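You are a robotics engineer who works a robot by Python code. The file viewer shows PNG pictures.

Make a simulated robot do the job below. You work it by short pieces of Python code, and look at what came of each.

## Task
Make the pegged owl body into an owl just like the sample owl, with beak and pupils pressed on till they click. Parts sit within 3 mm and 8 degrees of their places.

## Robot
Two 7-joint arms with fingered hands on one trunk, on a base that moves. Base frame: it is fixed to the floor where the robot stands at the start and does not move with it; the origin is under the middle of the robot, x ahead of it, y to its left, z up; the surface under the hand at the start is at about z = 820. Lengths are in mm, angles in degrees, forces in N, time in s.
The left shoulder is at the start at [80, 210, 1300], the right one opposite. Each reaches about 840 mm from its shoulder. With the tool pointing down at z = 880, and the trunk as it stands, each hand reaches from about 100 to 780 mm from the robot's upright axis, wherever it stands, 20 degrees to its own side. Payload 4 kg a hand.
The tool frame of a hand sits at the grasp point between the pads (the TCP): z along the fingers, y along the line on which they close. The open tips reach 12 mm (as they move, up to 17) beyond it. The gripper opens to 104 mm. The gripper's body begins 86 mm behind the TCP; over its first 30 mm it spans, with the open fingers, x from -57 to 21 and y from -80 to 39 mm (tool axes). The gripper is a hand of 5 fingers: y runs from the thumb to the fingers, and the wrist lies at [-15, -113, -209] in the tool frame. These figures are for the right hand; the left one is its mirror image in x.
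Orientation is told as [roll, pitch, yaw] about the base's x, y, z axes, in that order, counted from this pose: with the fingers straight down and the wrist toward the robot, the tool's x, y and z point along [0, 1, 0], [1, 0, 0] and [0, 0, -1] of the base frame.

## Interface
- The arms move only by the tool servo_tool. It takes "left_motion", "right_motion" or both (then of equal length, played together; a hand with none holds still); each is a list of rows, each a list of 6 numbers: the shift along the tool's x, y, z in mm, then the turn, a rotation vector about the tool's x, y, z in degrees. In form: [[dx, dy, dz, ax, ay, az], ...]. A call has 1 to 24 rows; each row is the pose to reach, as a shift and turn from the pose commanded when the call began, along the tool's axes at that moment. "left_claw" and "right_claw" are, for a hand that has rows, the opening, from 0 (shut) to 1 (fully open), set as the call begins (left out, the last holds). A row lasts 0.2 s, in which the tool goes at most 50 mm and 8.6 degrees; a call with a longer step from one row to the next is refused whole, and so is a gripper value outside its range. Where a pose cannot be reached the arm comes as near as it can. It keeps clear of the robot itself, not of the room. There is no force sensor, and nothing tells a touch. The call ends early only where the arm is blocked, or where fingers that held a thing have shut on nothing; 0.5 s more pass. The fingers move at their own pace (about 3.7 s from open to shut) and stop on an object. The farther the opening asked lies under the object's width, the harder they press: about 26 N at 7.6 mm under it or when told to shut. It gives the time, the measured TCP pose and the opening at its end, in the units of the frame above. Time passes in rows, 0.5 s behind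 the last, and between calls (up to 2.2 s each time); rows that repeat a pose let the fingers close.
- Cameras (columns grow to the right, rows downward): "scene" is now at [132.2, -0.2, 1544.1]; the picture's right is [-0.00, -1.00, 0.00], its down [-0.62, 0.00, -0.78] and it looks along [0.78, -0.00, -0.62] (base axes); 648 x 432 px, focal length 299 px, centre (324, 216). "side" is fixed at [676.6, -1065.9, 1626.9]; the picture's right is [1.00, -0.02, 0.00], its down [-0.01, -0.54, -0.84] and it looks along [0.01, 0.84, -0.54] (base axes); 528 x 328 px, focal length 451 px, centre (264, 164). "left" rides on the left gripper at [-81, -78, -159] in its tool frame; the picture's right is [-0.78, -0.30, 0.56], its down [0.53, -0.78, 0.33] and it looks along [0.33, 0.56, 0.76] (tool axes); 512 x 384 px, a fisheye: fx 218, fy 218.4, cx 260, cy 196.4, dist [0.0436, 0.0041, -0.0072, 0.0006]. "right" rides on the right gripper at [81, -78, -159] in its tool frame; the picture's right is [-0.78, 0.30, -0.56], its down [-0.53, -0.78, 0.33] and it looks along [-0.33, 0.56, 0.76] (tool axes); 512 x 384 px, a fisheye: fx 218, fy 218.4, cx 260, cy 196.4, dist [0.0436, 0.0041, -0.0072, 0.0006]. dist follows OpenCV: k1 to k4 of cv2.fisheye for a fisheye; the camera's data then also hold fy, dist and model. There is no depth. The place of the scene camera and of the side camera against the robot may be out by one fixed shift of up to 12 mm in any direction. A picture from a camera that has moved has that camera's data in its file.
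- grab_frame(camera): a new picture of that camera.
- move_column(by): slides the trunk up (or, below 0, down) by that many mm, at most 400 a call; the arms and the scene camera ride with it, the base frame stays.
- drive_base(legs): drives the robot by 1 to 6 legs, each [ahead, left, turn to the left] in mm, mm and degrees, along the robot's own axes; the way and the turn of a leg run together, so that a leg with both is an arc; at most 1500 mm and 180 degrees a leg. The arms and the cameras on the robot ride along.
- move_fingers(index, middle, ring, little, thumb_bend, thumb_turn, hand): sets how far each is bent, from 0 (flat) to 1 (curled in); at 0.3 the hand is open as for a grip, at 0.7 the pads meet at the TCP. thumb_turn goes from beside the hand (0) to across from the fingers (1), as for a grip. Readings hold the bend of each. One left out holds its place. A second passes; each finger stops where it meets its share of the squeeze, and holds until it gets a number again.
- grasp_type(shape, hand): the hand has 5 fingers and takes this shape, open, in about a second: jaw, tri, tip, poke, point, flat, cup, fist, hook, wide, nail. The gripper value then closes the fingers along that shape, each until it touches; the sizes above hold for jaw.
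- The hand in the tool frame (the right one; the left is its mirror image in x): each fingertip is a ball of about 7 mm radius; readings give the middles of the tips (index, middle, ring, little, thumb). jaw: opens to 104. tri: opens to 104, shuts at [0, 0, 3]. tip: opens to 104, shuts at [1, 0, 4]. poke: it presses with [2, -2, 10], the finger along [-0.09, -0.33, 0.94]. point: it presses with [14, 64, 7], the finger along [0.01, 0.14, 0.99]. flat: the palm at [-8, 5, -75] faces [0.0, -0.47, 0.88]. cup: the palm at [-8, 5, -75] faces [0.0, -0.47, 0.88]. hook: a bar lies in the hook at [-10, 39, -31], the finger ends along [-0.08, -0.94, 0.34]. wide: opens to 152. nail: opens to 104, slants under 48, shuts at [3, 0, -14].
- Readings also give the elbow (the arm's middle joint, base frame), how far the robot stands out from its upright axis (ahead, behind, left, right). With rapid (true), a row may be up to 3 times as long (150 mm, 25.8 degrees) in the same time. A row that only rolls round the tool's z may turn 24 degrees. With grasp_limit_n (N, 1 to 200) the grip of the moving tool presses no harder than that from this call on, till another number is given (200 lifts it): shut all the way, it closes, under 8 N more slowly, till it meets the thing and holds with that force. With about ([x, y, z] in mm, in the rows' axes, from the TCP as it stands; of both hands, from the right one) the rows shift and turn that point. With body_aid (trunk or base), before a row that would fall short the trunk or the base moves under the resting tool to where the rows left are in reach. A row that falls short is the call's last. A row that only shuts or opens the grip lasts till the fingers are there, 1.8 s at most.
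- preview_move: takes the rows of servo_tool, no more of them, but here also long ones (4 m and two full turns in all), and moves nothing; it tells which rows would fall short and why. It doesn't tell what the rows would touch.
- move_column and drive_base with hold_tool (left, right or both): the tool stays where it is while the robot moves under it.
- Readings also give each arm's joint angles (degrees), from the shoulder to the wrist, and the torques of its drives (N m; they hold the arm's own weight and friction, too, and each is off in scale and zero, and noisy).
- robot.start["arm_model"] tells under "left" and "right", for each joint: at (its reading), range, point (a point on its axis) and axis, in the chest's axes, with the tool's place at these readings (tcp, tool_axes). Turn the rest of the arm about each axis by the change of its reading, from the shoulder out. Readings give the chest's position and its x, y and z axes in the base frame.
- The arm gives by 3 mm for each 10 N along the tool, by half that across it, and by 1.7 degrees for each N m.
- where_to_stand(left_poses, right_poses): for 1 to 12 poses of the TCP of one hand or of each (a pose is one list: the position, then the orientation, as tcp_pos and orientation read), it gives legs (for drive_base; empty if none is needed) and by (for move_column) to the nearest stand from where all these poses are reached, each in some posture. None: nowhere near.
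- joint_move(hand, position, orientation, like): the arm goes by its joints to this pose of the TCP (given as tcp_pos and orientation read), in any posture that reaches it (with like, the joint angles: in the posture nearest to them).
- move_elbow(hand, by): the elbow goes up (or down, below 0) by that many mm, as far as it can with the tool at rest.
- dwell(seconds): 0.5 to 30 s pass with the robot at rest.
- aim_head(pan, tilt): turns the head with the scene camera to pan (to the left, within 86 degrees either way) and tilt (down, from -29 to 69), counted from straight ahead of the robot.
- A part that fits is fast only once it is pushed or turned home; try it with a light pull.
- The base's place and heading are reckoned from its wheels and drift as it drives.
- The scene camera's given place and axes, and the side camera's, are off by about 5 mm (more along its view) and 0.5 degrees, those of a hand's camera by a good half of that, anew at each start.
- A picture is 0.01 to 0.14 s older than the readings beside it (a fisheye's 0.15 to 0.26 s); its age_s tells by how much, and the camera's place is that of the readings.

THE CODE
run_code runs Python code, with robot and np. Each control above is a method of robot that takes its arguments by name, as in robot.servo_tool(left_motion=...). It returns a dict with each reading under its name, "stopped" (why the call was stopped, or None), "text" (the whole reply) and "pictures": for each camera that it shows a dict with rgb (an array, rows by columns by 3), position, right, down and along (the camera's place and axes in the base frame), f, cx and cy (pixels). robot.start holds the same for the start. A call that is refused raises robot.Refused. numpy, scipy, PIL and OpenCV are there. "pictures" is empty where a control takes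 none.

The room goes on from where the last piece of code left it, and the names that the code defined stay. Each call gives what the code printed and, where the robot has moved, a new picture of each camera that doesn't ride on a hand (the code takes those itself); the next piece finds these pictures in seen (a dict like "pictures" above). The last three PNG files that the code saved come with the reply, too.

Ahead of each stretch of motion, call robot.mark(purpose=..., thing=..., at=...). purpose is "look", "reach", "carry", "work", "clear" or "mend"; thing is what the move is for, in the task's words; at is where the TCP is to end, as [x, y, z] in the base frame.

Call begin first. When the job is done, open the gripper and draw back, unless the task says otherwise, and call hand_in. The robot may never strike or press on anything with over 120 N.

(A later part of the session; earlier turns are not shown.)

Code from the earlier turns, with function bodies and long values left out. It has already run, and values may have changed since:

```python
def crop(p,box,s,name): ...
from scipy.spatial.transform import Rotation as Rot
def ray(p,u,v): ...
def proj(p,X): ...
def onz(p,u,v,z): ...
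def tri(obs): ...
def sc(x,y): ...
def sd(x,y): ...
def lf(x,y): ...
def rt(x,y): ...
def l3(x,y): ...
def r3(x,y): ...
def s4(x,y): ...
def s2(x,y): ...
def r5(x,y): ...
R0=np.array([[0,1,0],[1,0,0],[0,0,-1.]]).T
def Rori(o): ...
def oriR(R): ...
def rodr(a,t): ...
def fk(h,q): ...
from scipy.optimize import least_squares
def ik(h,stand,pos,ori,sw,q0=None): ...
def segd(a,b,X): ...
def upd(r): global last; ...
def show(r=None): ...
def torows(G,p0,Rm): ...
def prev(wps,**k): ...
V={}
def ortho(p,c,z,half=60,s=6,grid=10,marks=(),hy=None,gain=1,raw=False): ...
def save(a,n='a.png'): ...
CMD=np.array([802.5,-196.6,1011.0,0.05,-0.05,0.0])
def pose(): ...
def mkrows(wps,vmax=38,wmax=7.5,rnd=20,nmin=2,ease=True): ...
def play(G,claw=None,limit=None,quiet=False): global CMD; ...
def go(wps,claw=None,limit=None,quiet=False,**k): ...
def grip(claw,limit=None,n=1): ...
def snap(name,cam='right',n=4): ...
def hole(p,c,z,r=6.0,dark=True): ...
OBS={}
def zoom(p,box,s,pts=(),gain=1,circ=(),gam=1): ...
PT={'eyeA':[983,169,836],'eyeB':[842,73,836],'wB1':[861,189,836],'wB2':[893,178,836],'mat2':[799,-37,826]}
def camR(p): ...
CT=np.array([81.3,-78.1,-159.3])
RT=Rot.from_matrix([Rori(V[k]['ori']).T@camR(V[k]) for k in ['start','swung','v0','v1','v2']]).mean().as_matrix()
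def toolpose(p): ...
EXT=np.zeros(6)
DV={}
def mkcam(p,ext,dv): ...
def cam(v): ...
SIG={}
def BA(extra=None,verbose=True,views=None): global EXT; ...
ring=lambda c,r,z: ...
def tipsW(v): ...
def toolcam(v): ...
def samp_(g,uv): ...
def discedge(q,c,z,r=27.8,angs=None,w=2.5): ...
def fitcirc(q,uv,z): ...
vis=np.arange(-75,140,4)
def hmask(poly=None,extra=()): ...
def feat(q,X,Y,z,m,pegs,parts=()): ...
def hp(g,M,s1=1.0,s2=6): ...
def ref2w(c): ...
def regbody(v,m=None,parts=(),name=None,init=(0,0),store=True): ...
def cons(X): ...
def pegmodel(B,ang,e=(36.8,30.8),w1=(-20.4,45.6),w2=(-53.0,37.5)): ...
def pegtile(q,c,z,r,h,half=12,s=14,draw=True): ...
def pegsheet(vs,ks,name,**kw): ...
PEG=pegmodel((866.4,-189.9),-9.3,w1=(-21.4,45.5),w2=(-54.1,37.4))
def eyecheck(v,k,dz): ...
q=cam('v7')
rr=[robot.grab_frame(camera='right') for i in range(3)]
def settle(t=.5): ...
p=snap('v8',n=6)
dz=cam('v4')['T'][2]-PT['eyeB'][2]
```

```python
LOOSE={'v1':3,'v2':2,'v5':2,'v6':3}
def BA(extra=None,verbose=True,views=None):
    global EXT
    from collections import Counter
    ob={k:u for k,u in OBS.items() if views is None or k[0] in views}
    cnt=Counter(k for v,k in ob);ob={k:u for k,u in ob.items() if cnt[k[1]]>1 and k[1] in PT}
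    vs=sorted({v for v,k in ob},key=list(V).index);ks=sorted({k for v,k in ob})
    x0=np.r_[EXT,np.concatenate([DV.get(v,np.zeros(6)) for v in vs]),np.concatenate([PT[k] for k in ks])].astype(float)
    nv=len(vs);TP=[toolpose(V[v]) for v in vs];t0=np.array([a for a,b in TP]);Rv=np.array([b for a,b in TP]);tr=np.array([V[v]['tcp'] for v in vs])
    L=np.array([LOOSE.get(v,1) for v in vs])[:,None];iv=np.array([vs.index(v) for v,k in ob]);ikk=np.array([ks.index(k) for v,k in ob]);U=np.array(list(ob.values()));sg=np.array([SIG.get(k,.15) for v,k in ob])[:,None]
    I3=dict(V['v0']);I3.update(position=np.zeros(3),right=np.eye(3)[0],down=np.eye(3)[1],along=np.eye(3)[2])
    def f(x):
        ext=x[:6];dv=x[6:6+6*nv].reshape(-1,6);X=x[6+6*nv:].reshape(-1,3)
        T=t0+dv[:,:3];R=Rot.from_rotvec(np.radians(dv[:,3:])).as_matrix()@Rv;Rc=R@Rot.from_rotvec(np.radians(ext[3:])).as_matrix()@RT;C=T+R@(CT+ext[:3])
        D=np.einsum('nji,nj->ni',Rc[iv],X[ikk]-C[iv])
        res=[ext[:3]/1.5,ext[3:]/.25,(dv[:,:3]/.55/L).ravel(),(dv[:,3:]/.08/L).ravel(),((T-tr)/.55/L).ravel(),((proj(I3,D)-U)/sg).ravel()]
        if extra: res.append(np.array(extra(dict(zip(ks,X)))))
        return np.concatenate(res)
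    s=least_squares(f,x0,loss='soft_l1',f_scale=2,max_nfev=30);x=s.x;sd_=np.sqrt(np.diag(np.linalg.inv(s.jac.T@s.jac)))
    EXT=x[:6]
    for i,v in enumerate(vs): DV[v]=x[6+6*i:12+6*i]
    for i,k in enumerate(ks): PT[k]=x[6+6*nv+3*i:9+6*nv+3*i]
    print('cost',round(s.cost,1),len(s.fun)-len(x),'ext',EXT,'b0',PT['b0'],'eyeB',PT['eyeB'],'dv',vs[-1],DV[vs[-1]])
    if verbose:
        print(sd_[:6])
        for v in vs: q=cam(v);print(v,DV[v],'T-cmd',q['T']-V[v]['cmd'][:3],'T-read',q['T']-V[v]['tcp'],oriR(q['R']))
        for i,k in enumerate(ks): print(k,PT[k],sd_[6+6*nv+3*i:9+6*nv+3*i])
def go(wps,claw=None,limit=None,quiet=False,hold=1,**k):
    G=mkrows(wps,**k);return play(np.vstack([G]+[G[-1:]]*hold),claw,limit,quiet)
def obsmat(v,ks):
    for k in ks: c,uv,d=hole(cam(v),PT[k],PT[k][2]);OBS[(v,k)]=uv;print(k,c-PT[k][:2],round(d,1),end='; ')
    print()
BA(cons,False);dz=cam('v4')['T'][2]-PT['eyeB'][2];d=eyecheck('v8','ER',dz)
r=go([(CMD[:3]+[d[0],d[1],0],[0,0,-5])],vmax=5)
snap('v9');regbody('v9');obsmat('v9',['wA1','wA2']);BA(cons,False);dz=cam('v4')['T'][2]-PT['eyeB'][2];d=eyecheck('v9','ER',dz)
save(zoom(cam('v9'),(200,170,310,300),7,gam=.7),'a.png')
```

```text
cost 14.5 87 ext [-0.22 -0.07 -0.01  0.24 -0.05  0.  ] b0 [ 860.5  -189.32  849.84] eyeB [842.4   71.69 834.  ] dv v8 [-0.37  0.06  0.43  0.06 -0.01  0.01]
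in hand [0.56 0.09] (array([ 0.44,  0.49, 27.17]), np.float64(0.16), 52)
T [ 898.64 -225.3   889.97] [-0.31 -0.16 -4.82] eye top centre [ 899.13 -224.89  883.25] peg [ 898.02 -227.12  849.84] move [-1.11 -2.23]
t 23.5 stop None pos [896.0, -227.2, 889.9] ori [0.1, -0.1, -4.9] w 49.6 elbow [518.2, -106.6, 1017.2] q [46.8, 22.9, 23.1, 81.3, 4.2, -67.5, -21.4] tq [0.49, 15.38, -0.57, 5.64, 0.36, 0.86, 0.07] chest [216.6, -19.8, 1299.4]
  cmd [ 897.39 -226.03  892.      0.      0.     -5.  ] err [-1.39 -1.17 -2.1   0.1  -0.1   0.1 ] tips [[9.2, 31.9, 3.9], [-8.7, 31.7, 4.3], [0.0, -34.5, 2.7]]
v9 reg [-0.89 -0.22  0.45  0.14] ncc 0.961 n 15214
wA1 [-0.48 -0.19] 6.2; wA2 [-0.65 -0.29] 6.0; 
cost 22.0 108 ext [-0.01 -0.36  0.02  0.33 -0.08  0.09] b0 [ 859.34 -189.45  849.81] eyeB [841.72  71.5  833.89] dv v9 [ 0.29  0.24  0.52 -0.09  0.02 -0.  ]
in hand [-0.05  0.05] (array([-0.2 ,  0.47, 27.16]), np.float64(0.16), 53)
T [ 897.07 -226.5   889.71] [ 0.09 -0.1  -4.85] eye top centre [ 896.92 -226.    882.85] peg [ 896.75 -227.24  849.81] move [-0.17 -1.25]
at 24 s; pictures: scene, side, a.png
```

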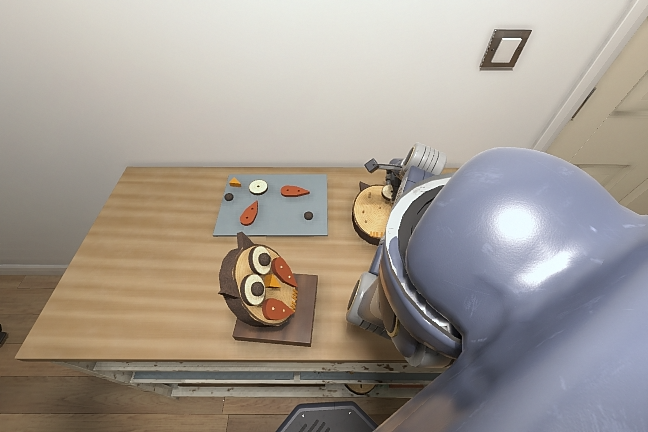

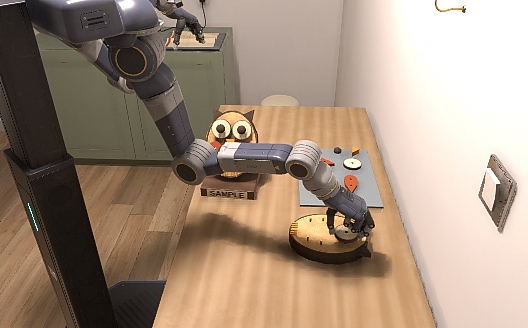

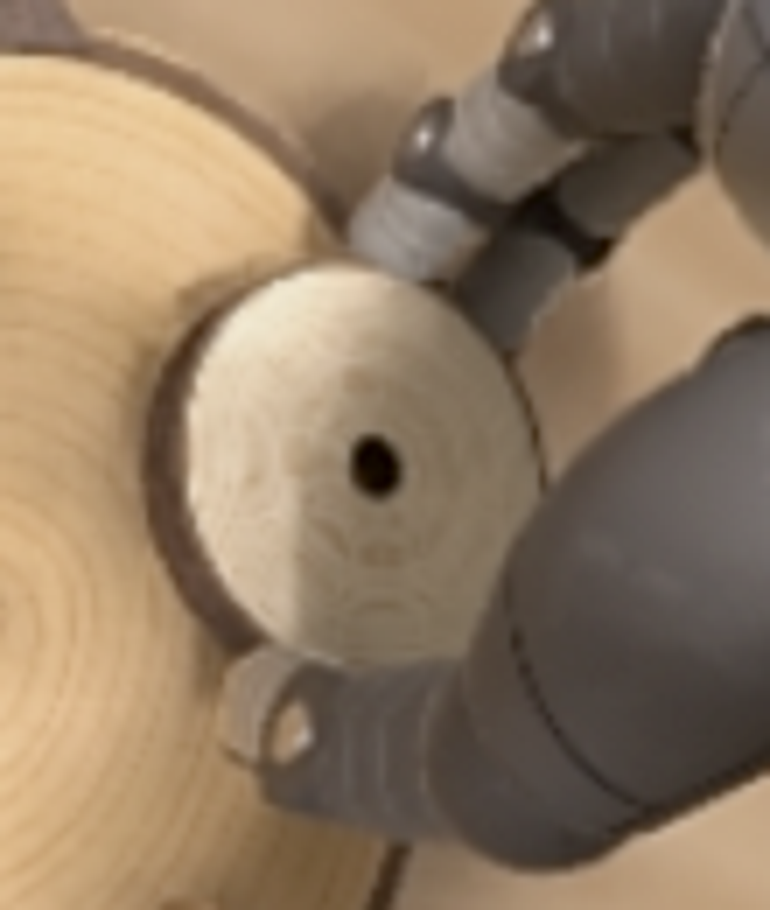

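```python
c=CMD[:3]+[-.2,-1.0,0]
G=np.array([np.r_[c+[0,0,-h],0,0,-5] for h in [0.5,1.5,3,4.5,6,7.5,7.5]])
r=play(G)
snap('v10');regbody('v10');obsmat('v10',['wA1','wA2']);BA(cons,False);dz=cam('v4')['T'][2]-PT['eyeB'][2];d=eyecheck('v10','ER',dz)
save(np.hstack([zoom(cam(v),(200,170,310,300),7,gam=.7) for v in ('v9','v10')]),'a.png')
```

```text
t 25.2 stop None pos [895.4, -228.0, 885.5] ori [0.1, -0.2, -4.8] w 49.6 elbow [515.5, -107.7, 1015.9] q [47.0, 22.5, 23.2, 80.8, 4.6, -66.6, -21.8] tq [0.6, 13.12, -0.42, 5.39, 0.16, 0.64, 0.06] chest [216.4, -19.6, 1299.4]
  cmd [ 897.19 -227.03  884.5     0.      0.     -5.  ] err [-1.79 -0.97  1.    0.1  -0.2   0.2 ] tips [[8.9, 30.7, 3.3], [-7.0, 31.8, 3.7], [0.4, -34.5, 3.3]]
v10 reg [-0.06  0.53  1.09 -0.04] ncc 0.962 n 15058
wA1 [-0.1   0.87] 6.1; wA2 [-0.13  0.61] 6.1; 
cost 23.4 129 ext [-0.03 -0.38  0.01  0.33 -0.08  0.09] b0 [ 859.21 -189.34  850.19] eyeB [841.65  71.49 833.98] dv v10 [ 0.05 -0.46 -0.26  0.01 -0.01 -0.02]
in hand [-0.49 -0.08] (array([-0.48,  0.39, 27.21]), np.float64(0.14), 54)
T [ 895.48 -227.81  885.24] [ 0.17 -0.18 -4.82] eye top centre [ 895.06 -227.37  878.48] peg [ 896.59 -227.09  850.19] move [1.53 0.28]
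at 25 s; pictures: scene, side, a.png
```

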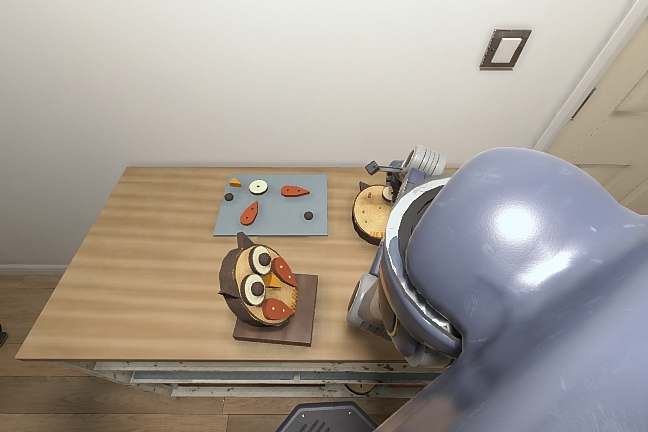

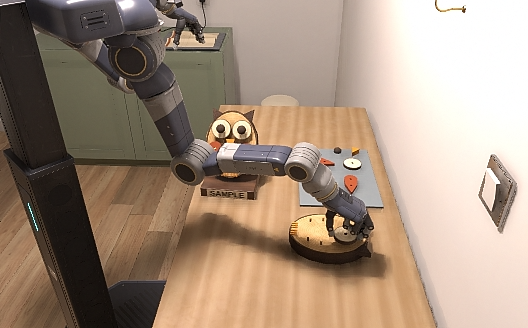

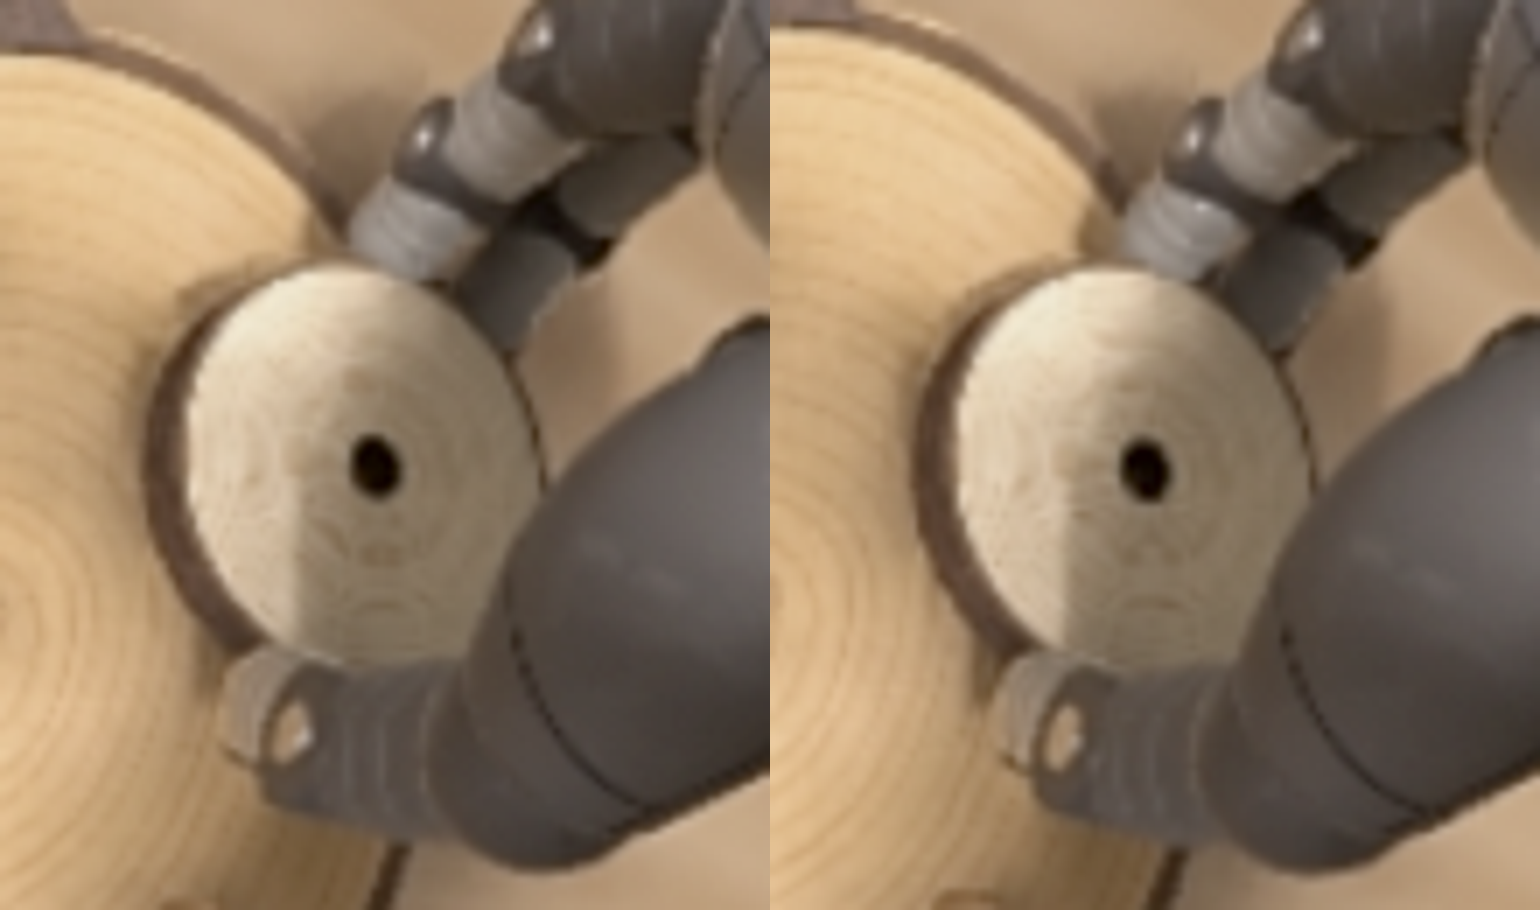

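```python
c=CMD[:3].copy()
G=np.array([np.r_[c+d_,0,0,-5] for d_ in [[.7,.1,.3],[1.5,.2,.3],[1.8,.2,0],[1.8,.2,0]]])
r=play(G)
snap('v11');regbody('v11');obsmat('v11',['wA1','wA2']);BA(cons,False);dz=cam('v4')['T'][2]-PT['eyeB'][2];d=eyecheck('v11','ER',dz)
save(np.hstack([zoom(cam(v),(200,170,310,300),7,gam=.7) for v in ('v10','v11')]),'a.png')
```

```text
t 26.4 stop None pos [896.9, -227.6, 884.7] ori [0.1, -0.1, -4.8] w 49.4 elbow [516.4, -111.6, 1012.6] q [47.0, 22.8, 23.2, 80.3, 4.4, -66.4, -21.8] tq [0.43, 14.18, -0.62, 5.95, 0.39, 0.88, 0.08] chest [216.5, -19.8, 1299.4]
  cmd [ 898.99 -226.83  884.5     0.      0.     -5.  ] err [-2.09 -0.77  0.2   0.1  -0.1   0.2 ] tips [[8.9, 30.7, 3.3], [-7.7, 31.7, 3.6], [0.4, -35.8, 2.5]]
v11 reg [-0.72  1.02  0.4  -0.1 ] ncc 0.965 n 14945
wA1 [-0.97  0.31] 6.0; wA2 [-0.91  0.35] 6.2; 
cost 26.7 150 ext [ 0.03 -0.35  0.    0.34 -0.07  0.09] b0 [ 859.02 -189.13  850.4 ] eyeB [841.54  71.6  834.06] dv v11 [ 0.49 -0.72  0.63 -0.02 -0.    0.  ]
in hand [-0.6   0.34] (array([-0.95,  0.5 , 27.59]), np.float64(0.14), 53)
T [ 897.18 -227.43  883.89] [ 0.17 -0.17 -4.83] eye top centre [ 896.29 -226.83  877.19] peg [ 896.36 -226.85  850.4 ] move [ 0.07 -0.01]
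at 26 s; pictures: scene, side, a.png
```

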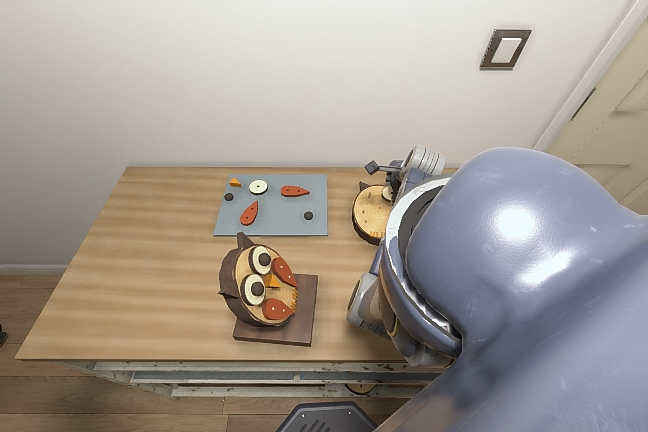

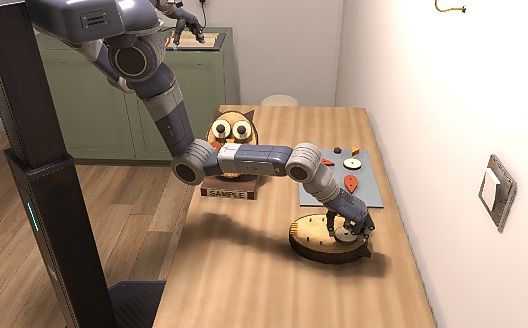

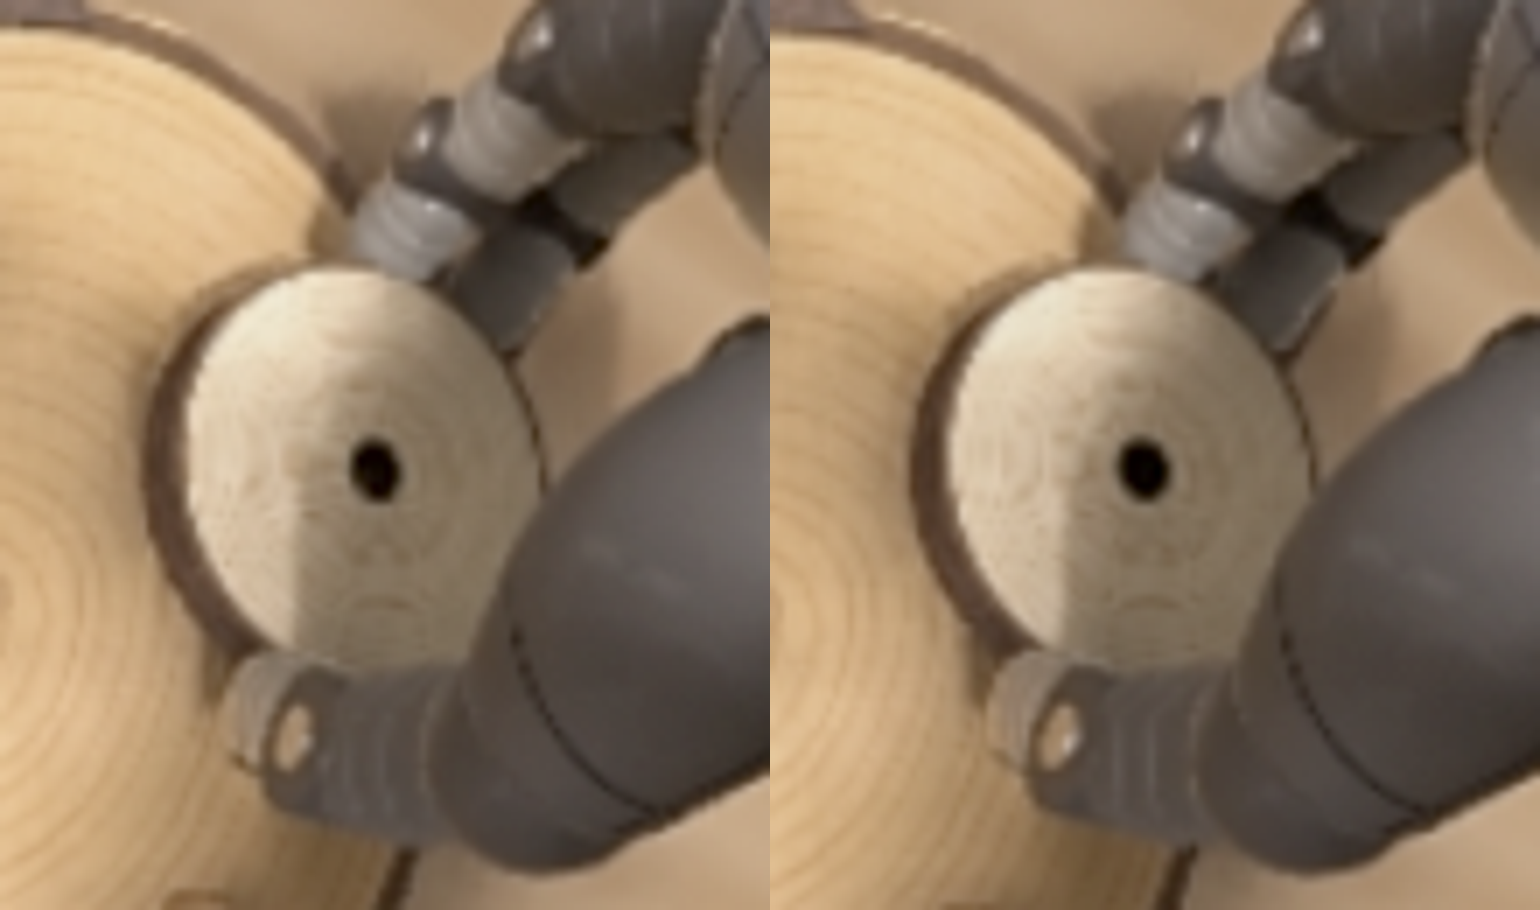

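```python
def disc3d(q,c,z,r=27.17,angs=None):
    uv=discedge(q,c,z,angs=vis if angs is None else angs,r=r+.3);D=np.array([ray(q,*u)[1] for u in uv]);o=q['position']
    def f(x):
        n=np.array([x[3],x[4],1.]);n/=np.linalg.norm(n);X=o+D*(((x[:3]-o)@n)/(D@n))[:,None];return np.linalg.norm(X-x[:3],axis=1)-r
    s=least_squares(f,[c[0],c[1],z,0,0],loss='soft_l1',f_scale=.15);return s.x[:3],np.degrees(s.x[3:]),np.median(np.abs(s.fun))
for v in ['v4','v5','v6','v8','v9','v10','v11']: print(v,disc3d(toolcam(v),[0,0.4],-6.7))
save(np.hstack([zoom(cam(v),(244,227,264,247),24,gam=.45) for v in ('v9','v10','v11')]),'a.png')
s=snap('sd','side',n=6);save(zoom(s,(310,205,380,265),14),'b.png')
```

```text
v4 (array([ 0.95, -0.23, -8.91]), array([-0.07,  1.77]), np.float64(0.14017594588867865))
v5 (array([ 0.43,  0.06, -8.44]), array([-0.44,  1.83]), np.float64(0.13623966857818637))
v6 (array([ 0.1, -0. , -7.6]), array([-0.08,  0.  ]), np.float64(0.17479724573941624))
v8 (array([ 0.42,  0.13, -7.92]), array([0.18, 0.83]), np.float64(0.16206402643138773))
v9 (array([ 0.31,  0.2 , -7.76]), array([0.09, 0.64]), np.float64(0.17629079811689863))
v10 (array([ 0.07,  0.14, -7.68]), array([-0.12,  0.6 ]), np.float64(0.12710686755950107))
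v11 (array([ 0.5 ,  0.03, -8.86]), array([-1.14,  2.35]), np.float64(0.11172962972915634))
at 26 s; pictures: a.png, b.png
```

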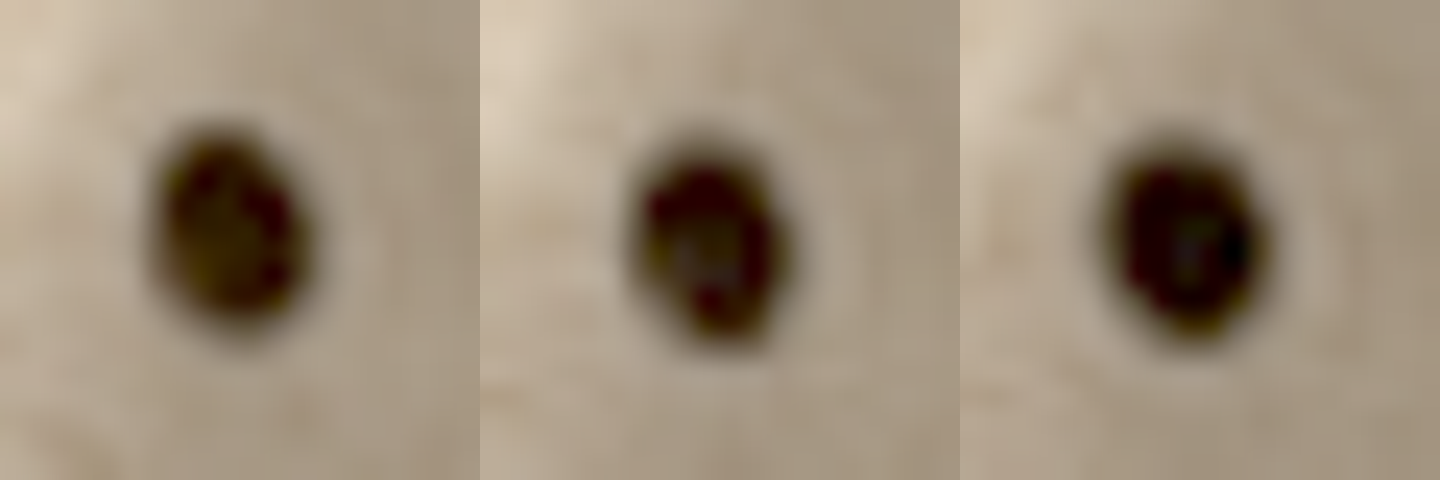

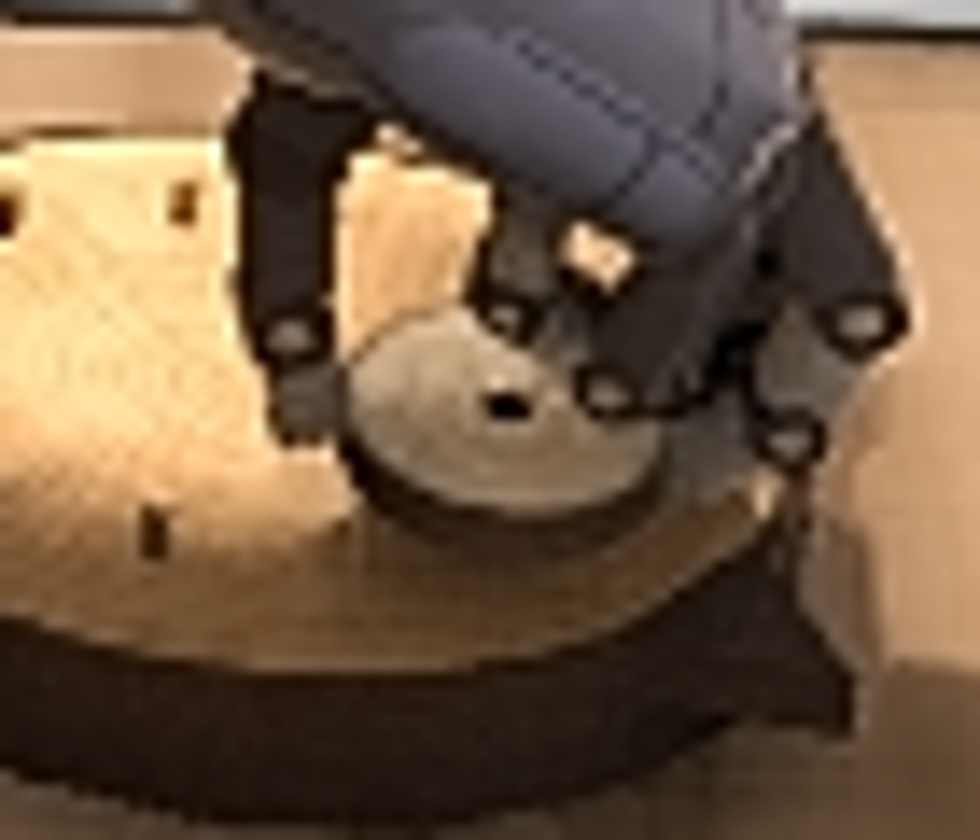

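```python
c=CMD[:3].copy()
G=np.array([np.r_[c+[0,0,-h],0,0,-5] for h in [1.5,3,4.2,5,5]])
r=play(G)
snap('v12');regbody('v12');obsmat('v12',['wA1','wA2']);BA(cons,False);dz=cam('v4')['T'][2]-PT['eyeB'][2];d=eyecheck('v12','ER',dz);print(disc3d(toolcam('v12'),[0,0.4],-6.7))
save(np.hstack([zoom(cam(v),(200,170,310,300),7,gam=.7) for v in ('v11','v12')]),'a.png')
```

```text
t 27.5 stop None pos [895.8, -227.1, 879.8] ori [0.0, -0.2, -4.9] w 49.9 elbow [518.6, -106.9, 1016.5] q [46.8, 22.3, 23.2, 79.9, 4.5, -65.5, -21.7] tq [-0.42, 12.99, -0.9, 5.65, 0.64, 0.34, 0.12] chest [217.0, -20.1, 1299.4]
  cmd [ 898.99 -226.83  879.5     0.      0.     -5.  ] err [-3.19 -0.27  0.3   0.   -0.2   0.1 ] tips [[8.7, 32.2, 4.1], [-7.9, 31.6, 3.4], [0.3, -33.8, 3.4]]
v12 reg [ 0.4   1.57  0.62 -0.37] ncc 0.966 n 14736
wA1 [-3.54  7.91] 8.1; wA2 [0.57 1.07] 6.2; 
cost 103.3 171 ext [ 0.06 -0.22  0.    0.35 -0.06  0.07] b0 [ 859.06 -188.87  850.55] eyeB [841.57  71.77 834.14] dv v12 [-0.41 -1.34  0.06  0.01  0.    0.02]
in hand [-0.07  0.44] (array([-0.64,  0.52, 27.71]), np.float64(0.16), 54)
T [ 896.78 -227.24  879.65] [ 0.1  -0.23 -4.9 ] eye top centre [ 896.22 -226.66  873.01] peg [ 896.39 -226.56  850.55] move [0.17 0.11]
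(array([  2.  ,  -0.64, -10.91]), array([-1.93,  3.73]), np.float64(0.14610807292090122))
at 28 s; pictures: scene, side, a.png
```

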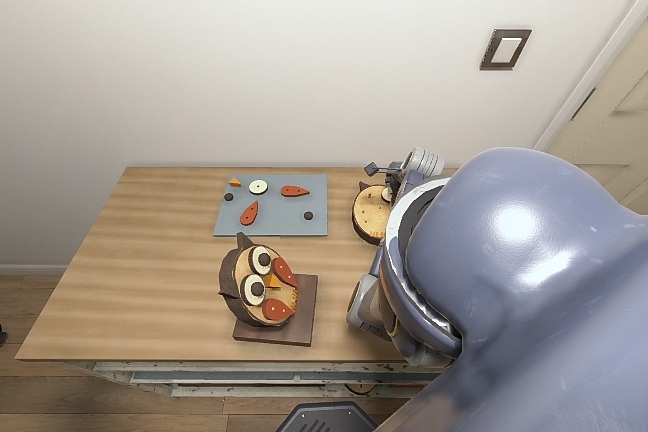

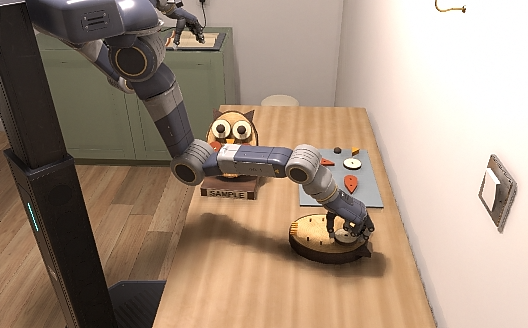

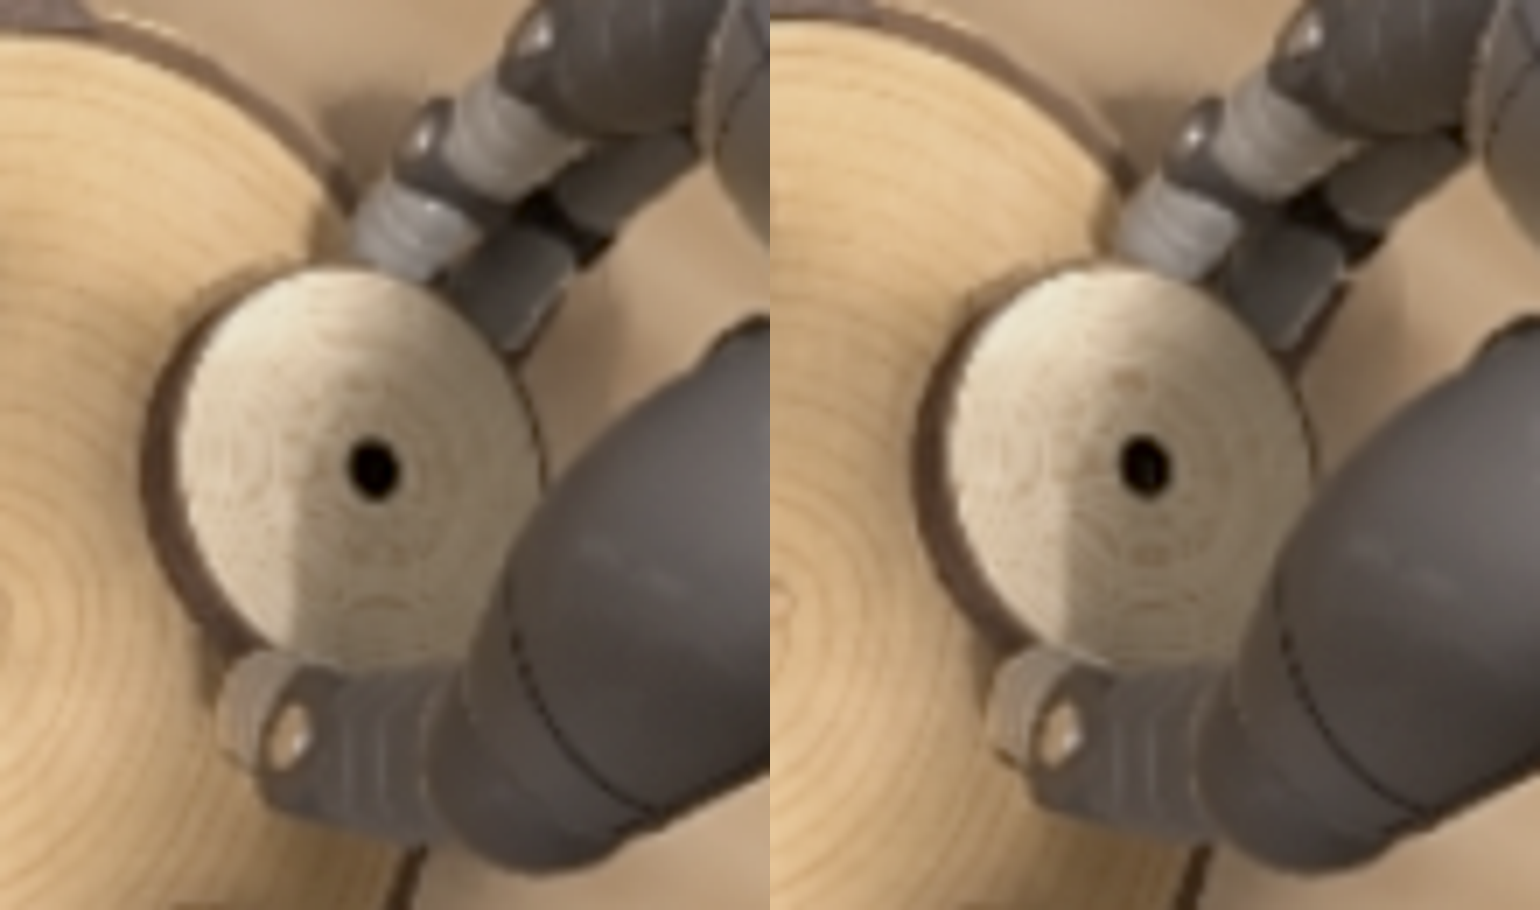

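```python
del OBS[('v12','wA1')]
c=CMD[:3]+[-.5,-.7,0]
G=np.array([np.r_[c+[0,0,-h],0,0,-5] for h in [1.5,4,7,10,12,12.5,12.5]])
r=play(G)
snap('v13');regbody('v13');obsmat('v13',['wA2']);BA(cons,False);dz=cam('v4')['T'][2]-PT['eyeB'][2];d=eyecheck('v13','ER',dz);print(disc3d(toolcam('v13'),[0,0.4],-6.7))
save(np.hstack([zoom(cam(v),(200,170,310,300),7,gam=.7) for v in ('v12','v13')]),'a.png')
```

```text
t 29.0 stop None pos [897.3, -225.9, 866.7] ori [0.1, -0.1, -4.8] w 50.0 elbow [514.0, -106.8, 1015.5] q [46.9, 21.8, 23.3, 78.1, 4.9, -63.3, -22.2] tq [-0.05, 12.92, -0.67, 5.77, 0.56, 0.5, 0.1] chest [216.9, -20.0, 1299.4]
  cmd [ 898.49 -227.53  867.      0.      0.     -5.  ] err [-1.19  1.63 -0.3   0.1  -0.1   0.2 ] tips [[8.7, 32.2, 4.1], [-7.9, 31.6, 3.4], [0.3, -33.8, 3.4]]
v13 reg [ 0.54  0.58  0.76 -0.1 ] ncc 0.967 n 14262
wA2 [0.56 0.66] 6.1; 
cost 35.2 188 ext [-0.02 -0.07 -0.01  0.32 -0.03  0.03] b0 [ 859.43 -188.71  850.71] eyeB [841.85  71.91 834.21] dv v13 [-0.37 -0.42 -0.32  0.02 -0.    0.  ]
in hand [-0.97 -0.05] (array([ 0.08,  0.33, 27.58]), np.float64(0.2), 51)
T [ 896.88 -226.84  866.9 ] [ 0.11 -0.18 -4.86] eye top centre [ 897.01 -226.51  860.33] peg [ 896.76 -226.35  850.71] move [-0.25  0.16]
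(array([ 2.14, -0.51, -9.71]), array([-0.95,  3.22]), np.float64(0.15032986475236498))
at 29 s; pictures: scene, side, a.png
```

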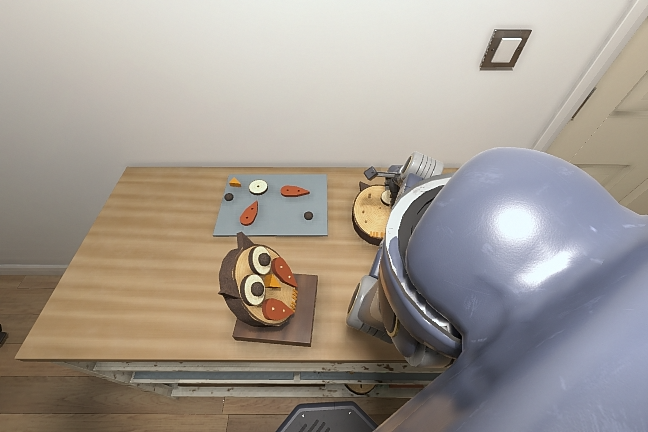

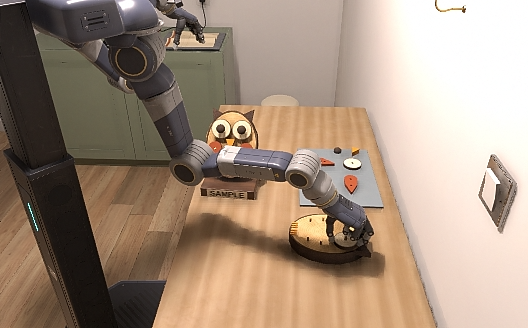

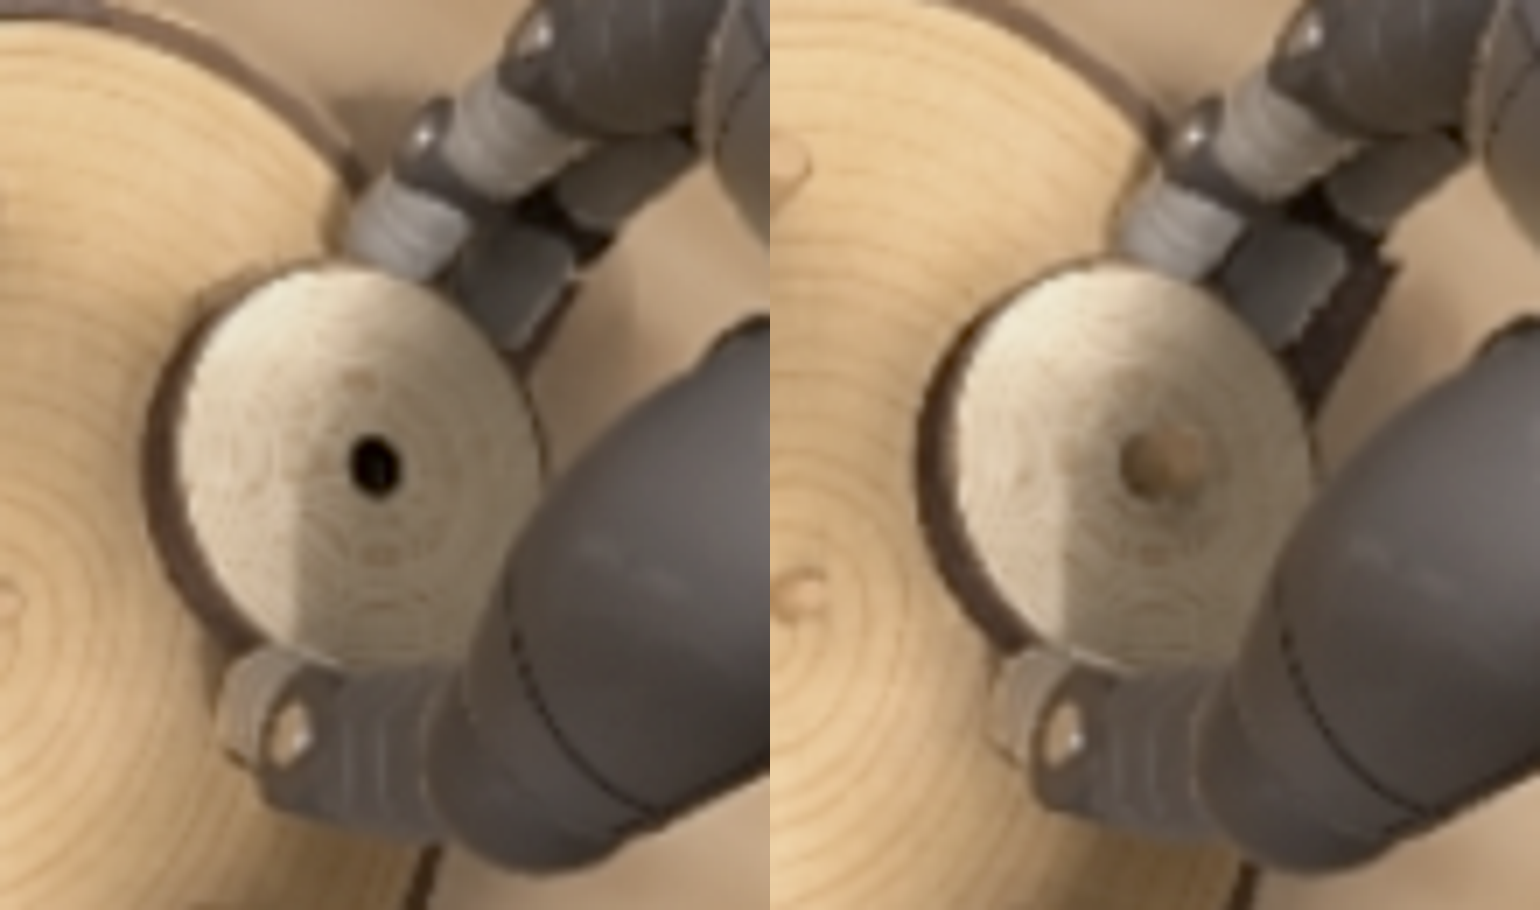

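```python
ST=(214.2,-22.0,45.2,1300)
samp=np.array([[548,160,1030],[672,138,1035],[610,155,1030],[550,125,980],[670,105,980],[570,88,992],[635,78,992],[610,185,1020],[530,98,940],[678,72,940],[600,28,870]])
for p_,y in [([983,168,880],25),([983,168,839],25),([960,73,839],-7),([866,187,839],71),([945,252,839],35)]:
    for sw in (-10,0): q_,d_,E,W=ik('right',ST,p_,[0,0,y],sw);print(p_,sw,q_.round(),round(d_),E.round(),round(segd(E,W,samp)))
robot.mark(purpose='clear',thing='eye',at=[898,-227,915])
r=grip(.63)
w=[([898.5,-227.5,925],-5),([975,130,925],22),([984.5,169,880],25)]
print(prev(w))
```

```text
[983, 168, 880] -10 [ 16.  50.  12.  37.  -7. -49.  -4.] 558 [ 607.   -3. 1091.] 119
[983, 168, 880] 0 [ 20.  49.  -0.  37.  -0. -49.   0.] 558 [ 614.  -21. 1090.] 127
[983, 168, 839] -10 [ 17.  50.  12.  27.  -7. -40.  -3.] 574 [ 611.   -6. 1095.] 116
[983, 168, 839] 0 [ 20.  50.  -0.  27.  -0. -41.   0.] 574 [ 617.  -20. 1093.] 122
[960, 73, 839] -10 [ 15.  37.  15.  50. -28. -54.  33.] 529 [ 561.  -25. 1050.] 93
[960, 73, 839] 0 [ 22.  37.  -0.  50. -22. -55.  38.] 529 [ 570.  -48. 1048.] 106
[866, 187, 839] -10 [ 14.  37.  15.  50.  23. -65. -60.] 528 [ 559.  -24. 1049.] 91
[866, 187, 839] 0 [ 21.  36.   0.  50.  30. -63. -55.] 528 [ 568.  -47. 1047.] 103
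[945, 252, 839] -10 [ 10.  54.  11.  20.  -6. -38.  -6.] 584 [ 607.   25. 1109.] 82
[945, 252, 839] 0 [ 12.  54.   0.  20.   2. -38.  -3.] 584 [ 614.   14. 1108.] 87
t 30.5 stop None pos [897.2, -226.8, 867.6] ori [0.0, -0.3, -4.7] w 68.3 elbow [514.1, -108.9, 1016.6] q [46.9, 21.7, 23.3, 78.3, 5.0, -63.3, -22.1] tq [0.6, 12.89, -0.35, 5.23, 0.19, 0.79, 0.03] chest [216.1, -20.7, 1299.5]
  cmd [ 898.49 -227.53  867.      0.      0.     -5.  ] err [-1.29  0.73  0.6   0.   -0.3   0.3 ] tips [[9.6, 40.5, 3.7], [-9.2, 42.6, 3.0], [0.0, -41.8, 2.9]]
every row is in reach
right fingertips at the last pose, as now bent (base frame): [[1015.0, 194.0, 876.0], [1025.0, 179.0, 876.0], [988.0, 144.0, 938.0], [991.0, 133.0, 943.0], [945.0, 151.0, 877.0]]
at 31 s; pictures: scene, side
```

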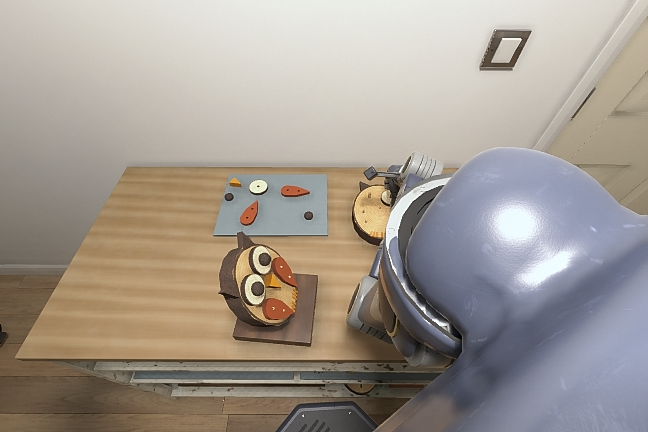

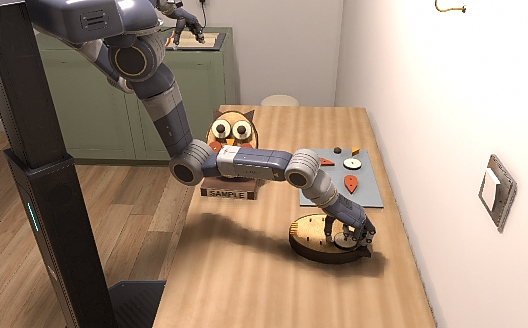

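```python
snap('v14')
robot.mark(purpose='reach',thing='eye',at=[984,169,840])
r=go([([898.5,-227.5,925],-5),([975,130,915],22),([984.5,169,870],25)],claw=.70)
snap('v15');obsmat('v15',['eyeA','wB1','wB2']);BA(cons,False);q=cam('v15');print(q['T'],PT['eyeA'])
crop(q,(0,0,512,384),2,'c.png')
save(ortho(q,[960,200],834,half=90,hy=90,s=5,grid=20),'a.png')
```

```text
t 34.0 stop None pos [980.2, 167.6, 872.0] ori [0.1, 0.2, 24.9] w 74.5 elbow [605.7, -14.8, 1087.5] q [17.7, 48.6, 6.8, 37.2, -3.6, -48.7, -2.1] tq [0.04, 21.34, -0.12, 6.37, 0.07, 1.03, 0.11] chest [218.2, -18.2, 1300.2]
  cmd [984.5 169.  870.    0.    0.   25. ] err [-4.3 -1.4  2.   0.1  0.2 -0.1] tips [[8.3, 44.0, 3.9], [-8.5, 44.3, 3.8], [0.2, -43.4, 3.1]]
eyeA [-1.26  3.98] 7.7; wB1 [-0.32  3.46] 5.9; wB2 [-0.45  3.58] 5.9; 
cost 47.0 197 ext [ 1.19 -1.68  0.01  0.42 -0.1  -0.15] b0 [ 857.73 -187.43  850.73] eyeB [839.59  73.15 833.64] dv v15 [-0.26 -2.19  0.45 -0.02 -0.01 -0.03]
[980.97 167.44 872.38] [979.42 169.92 833.53]
at 34 s; pictures: scene, side, c.png, a.png
```

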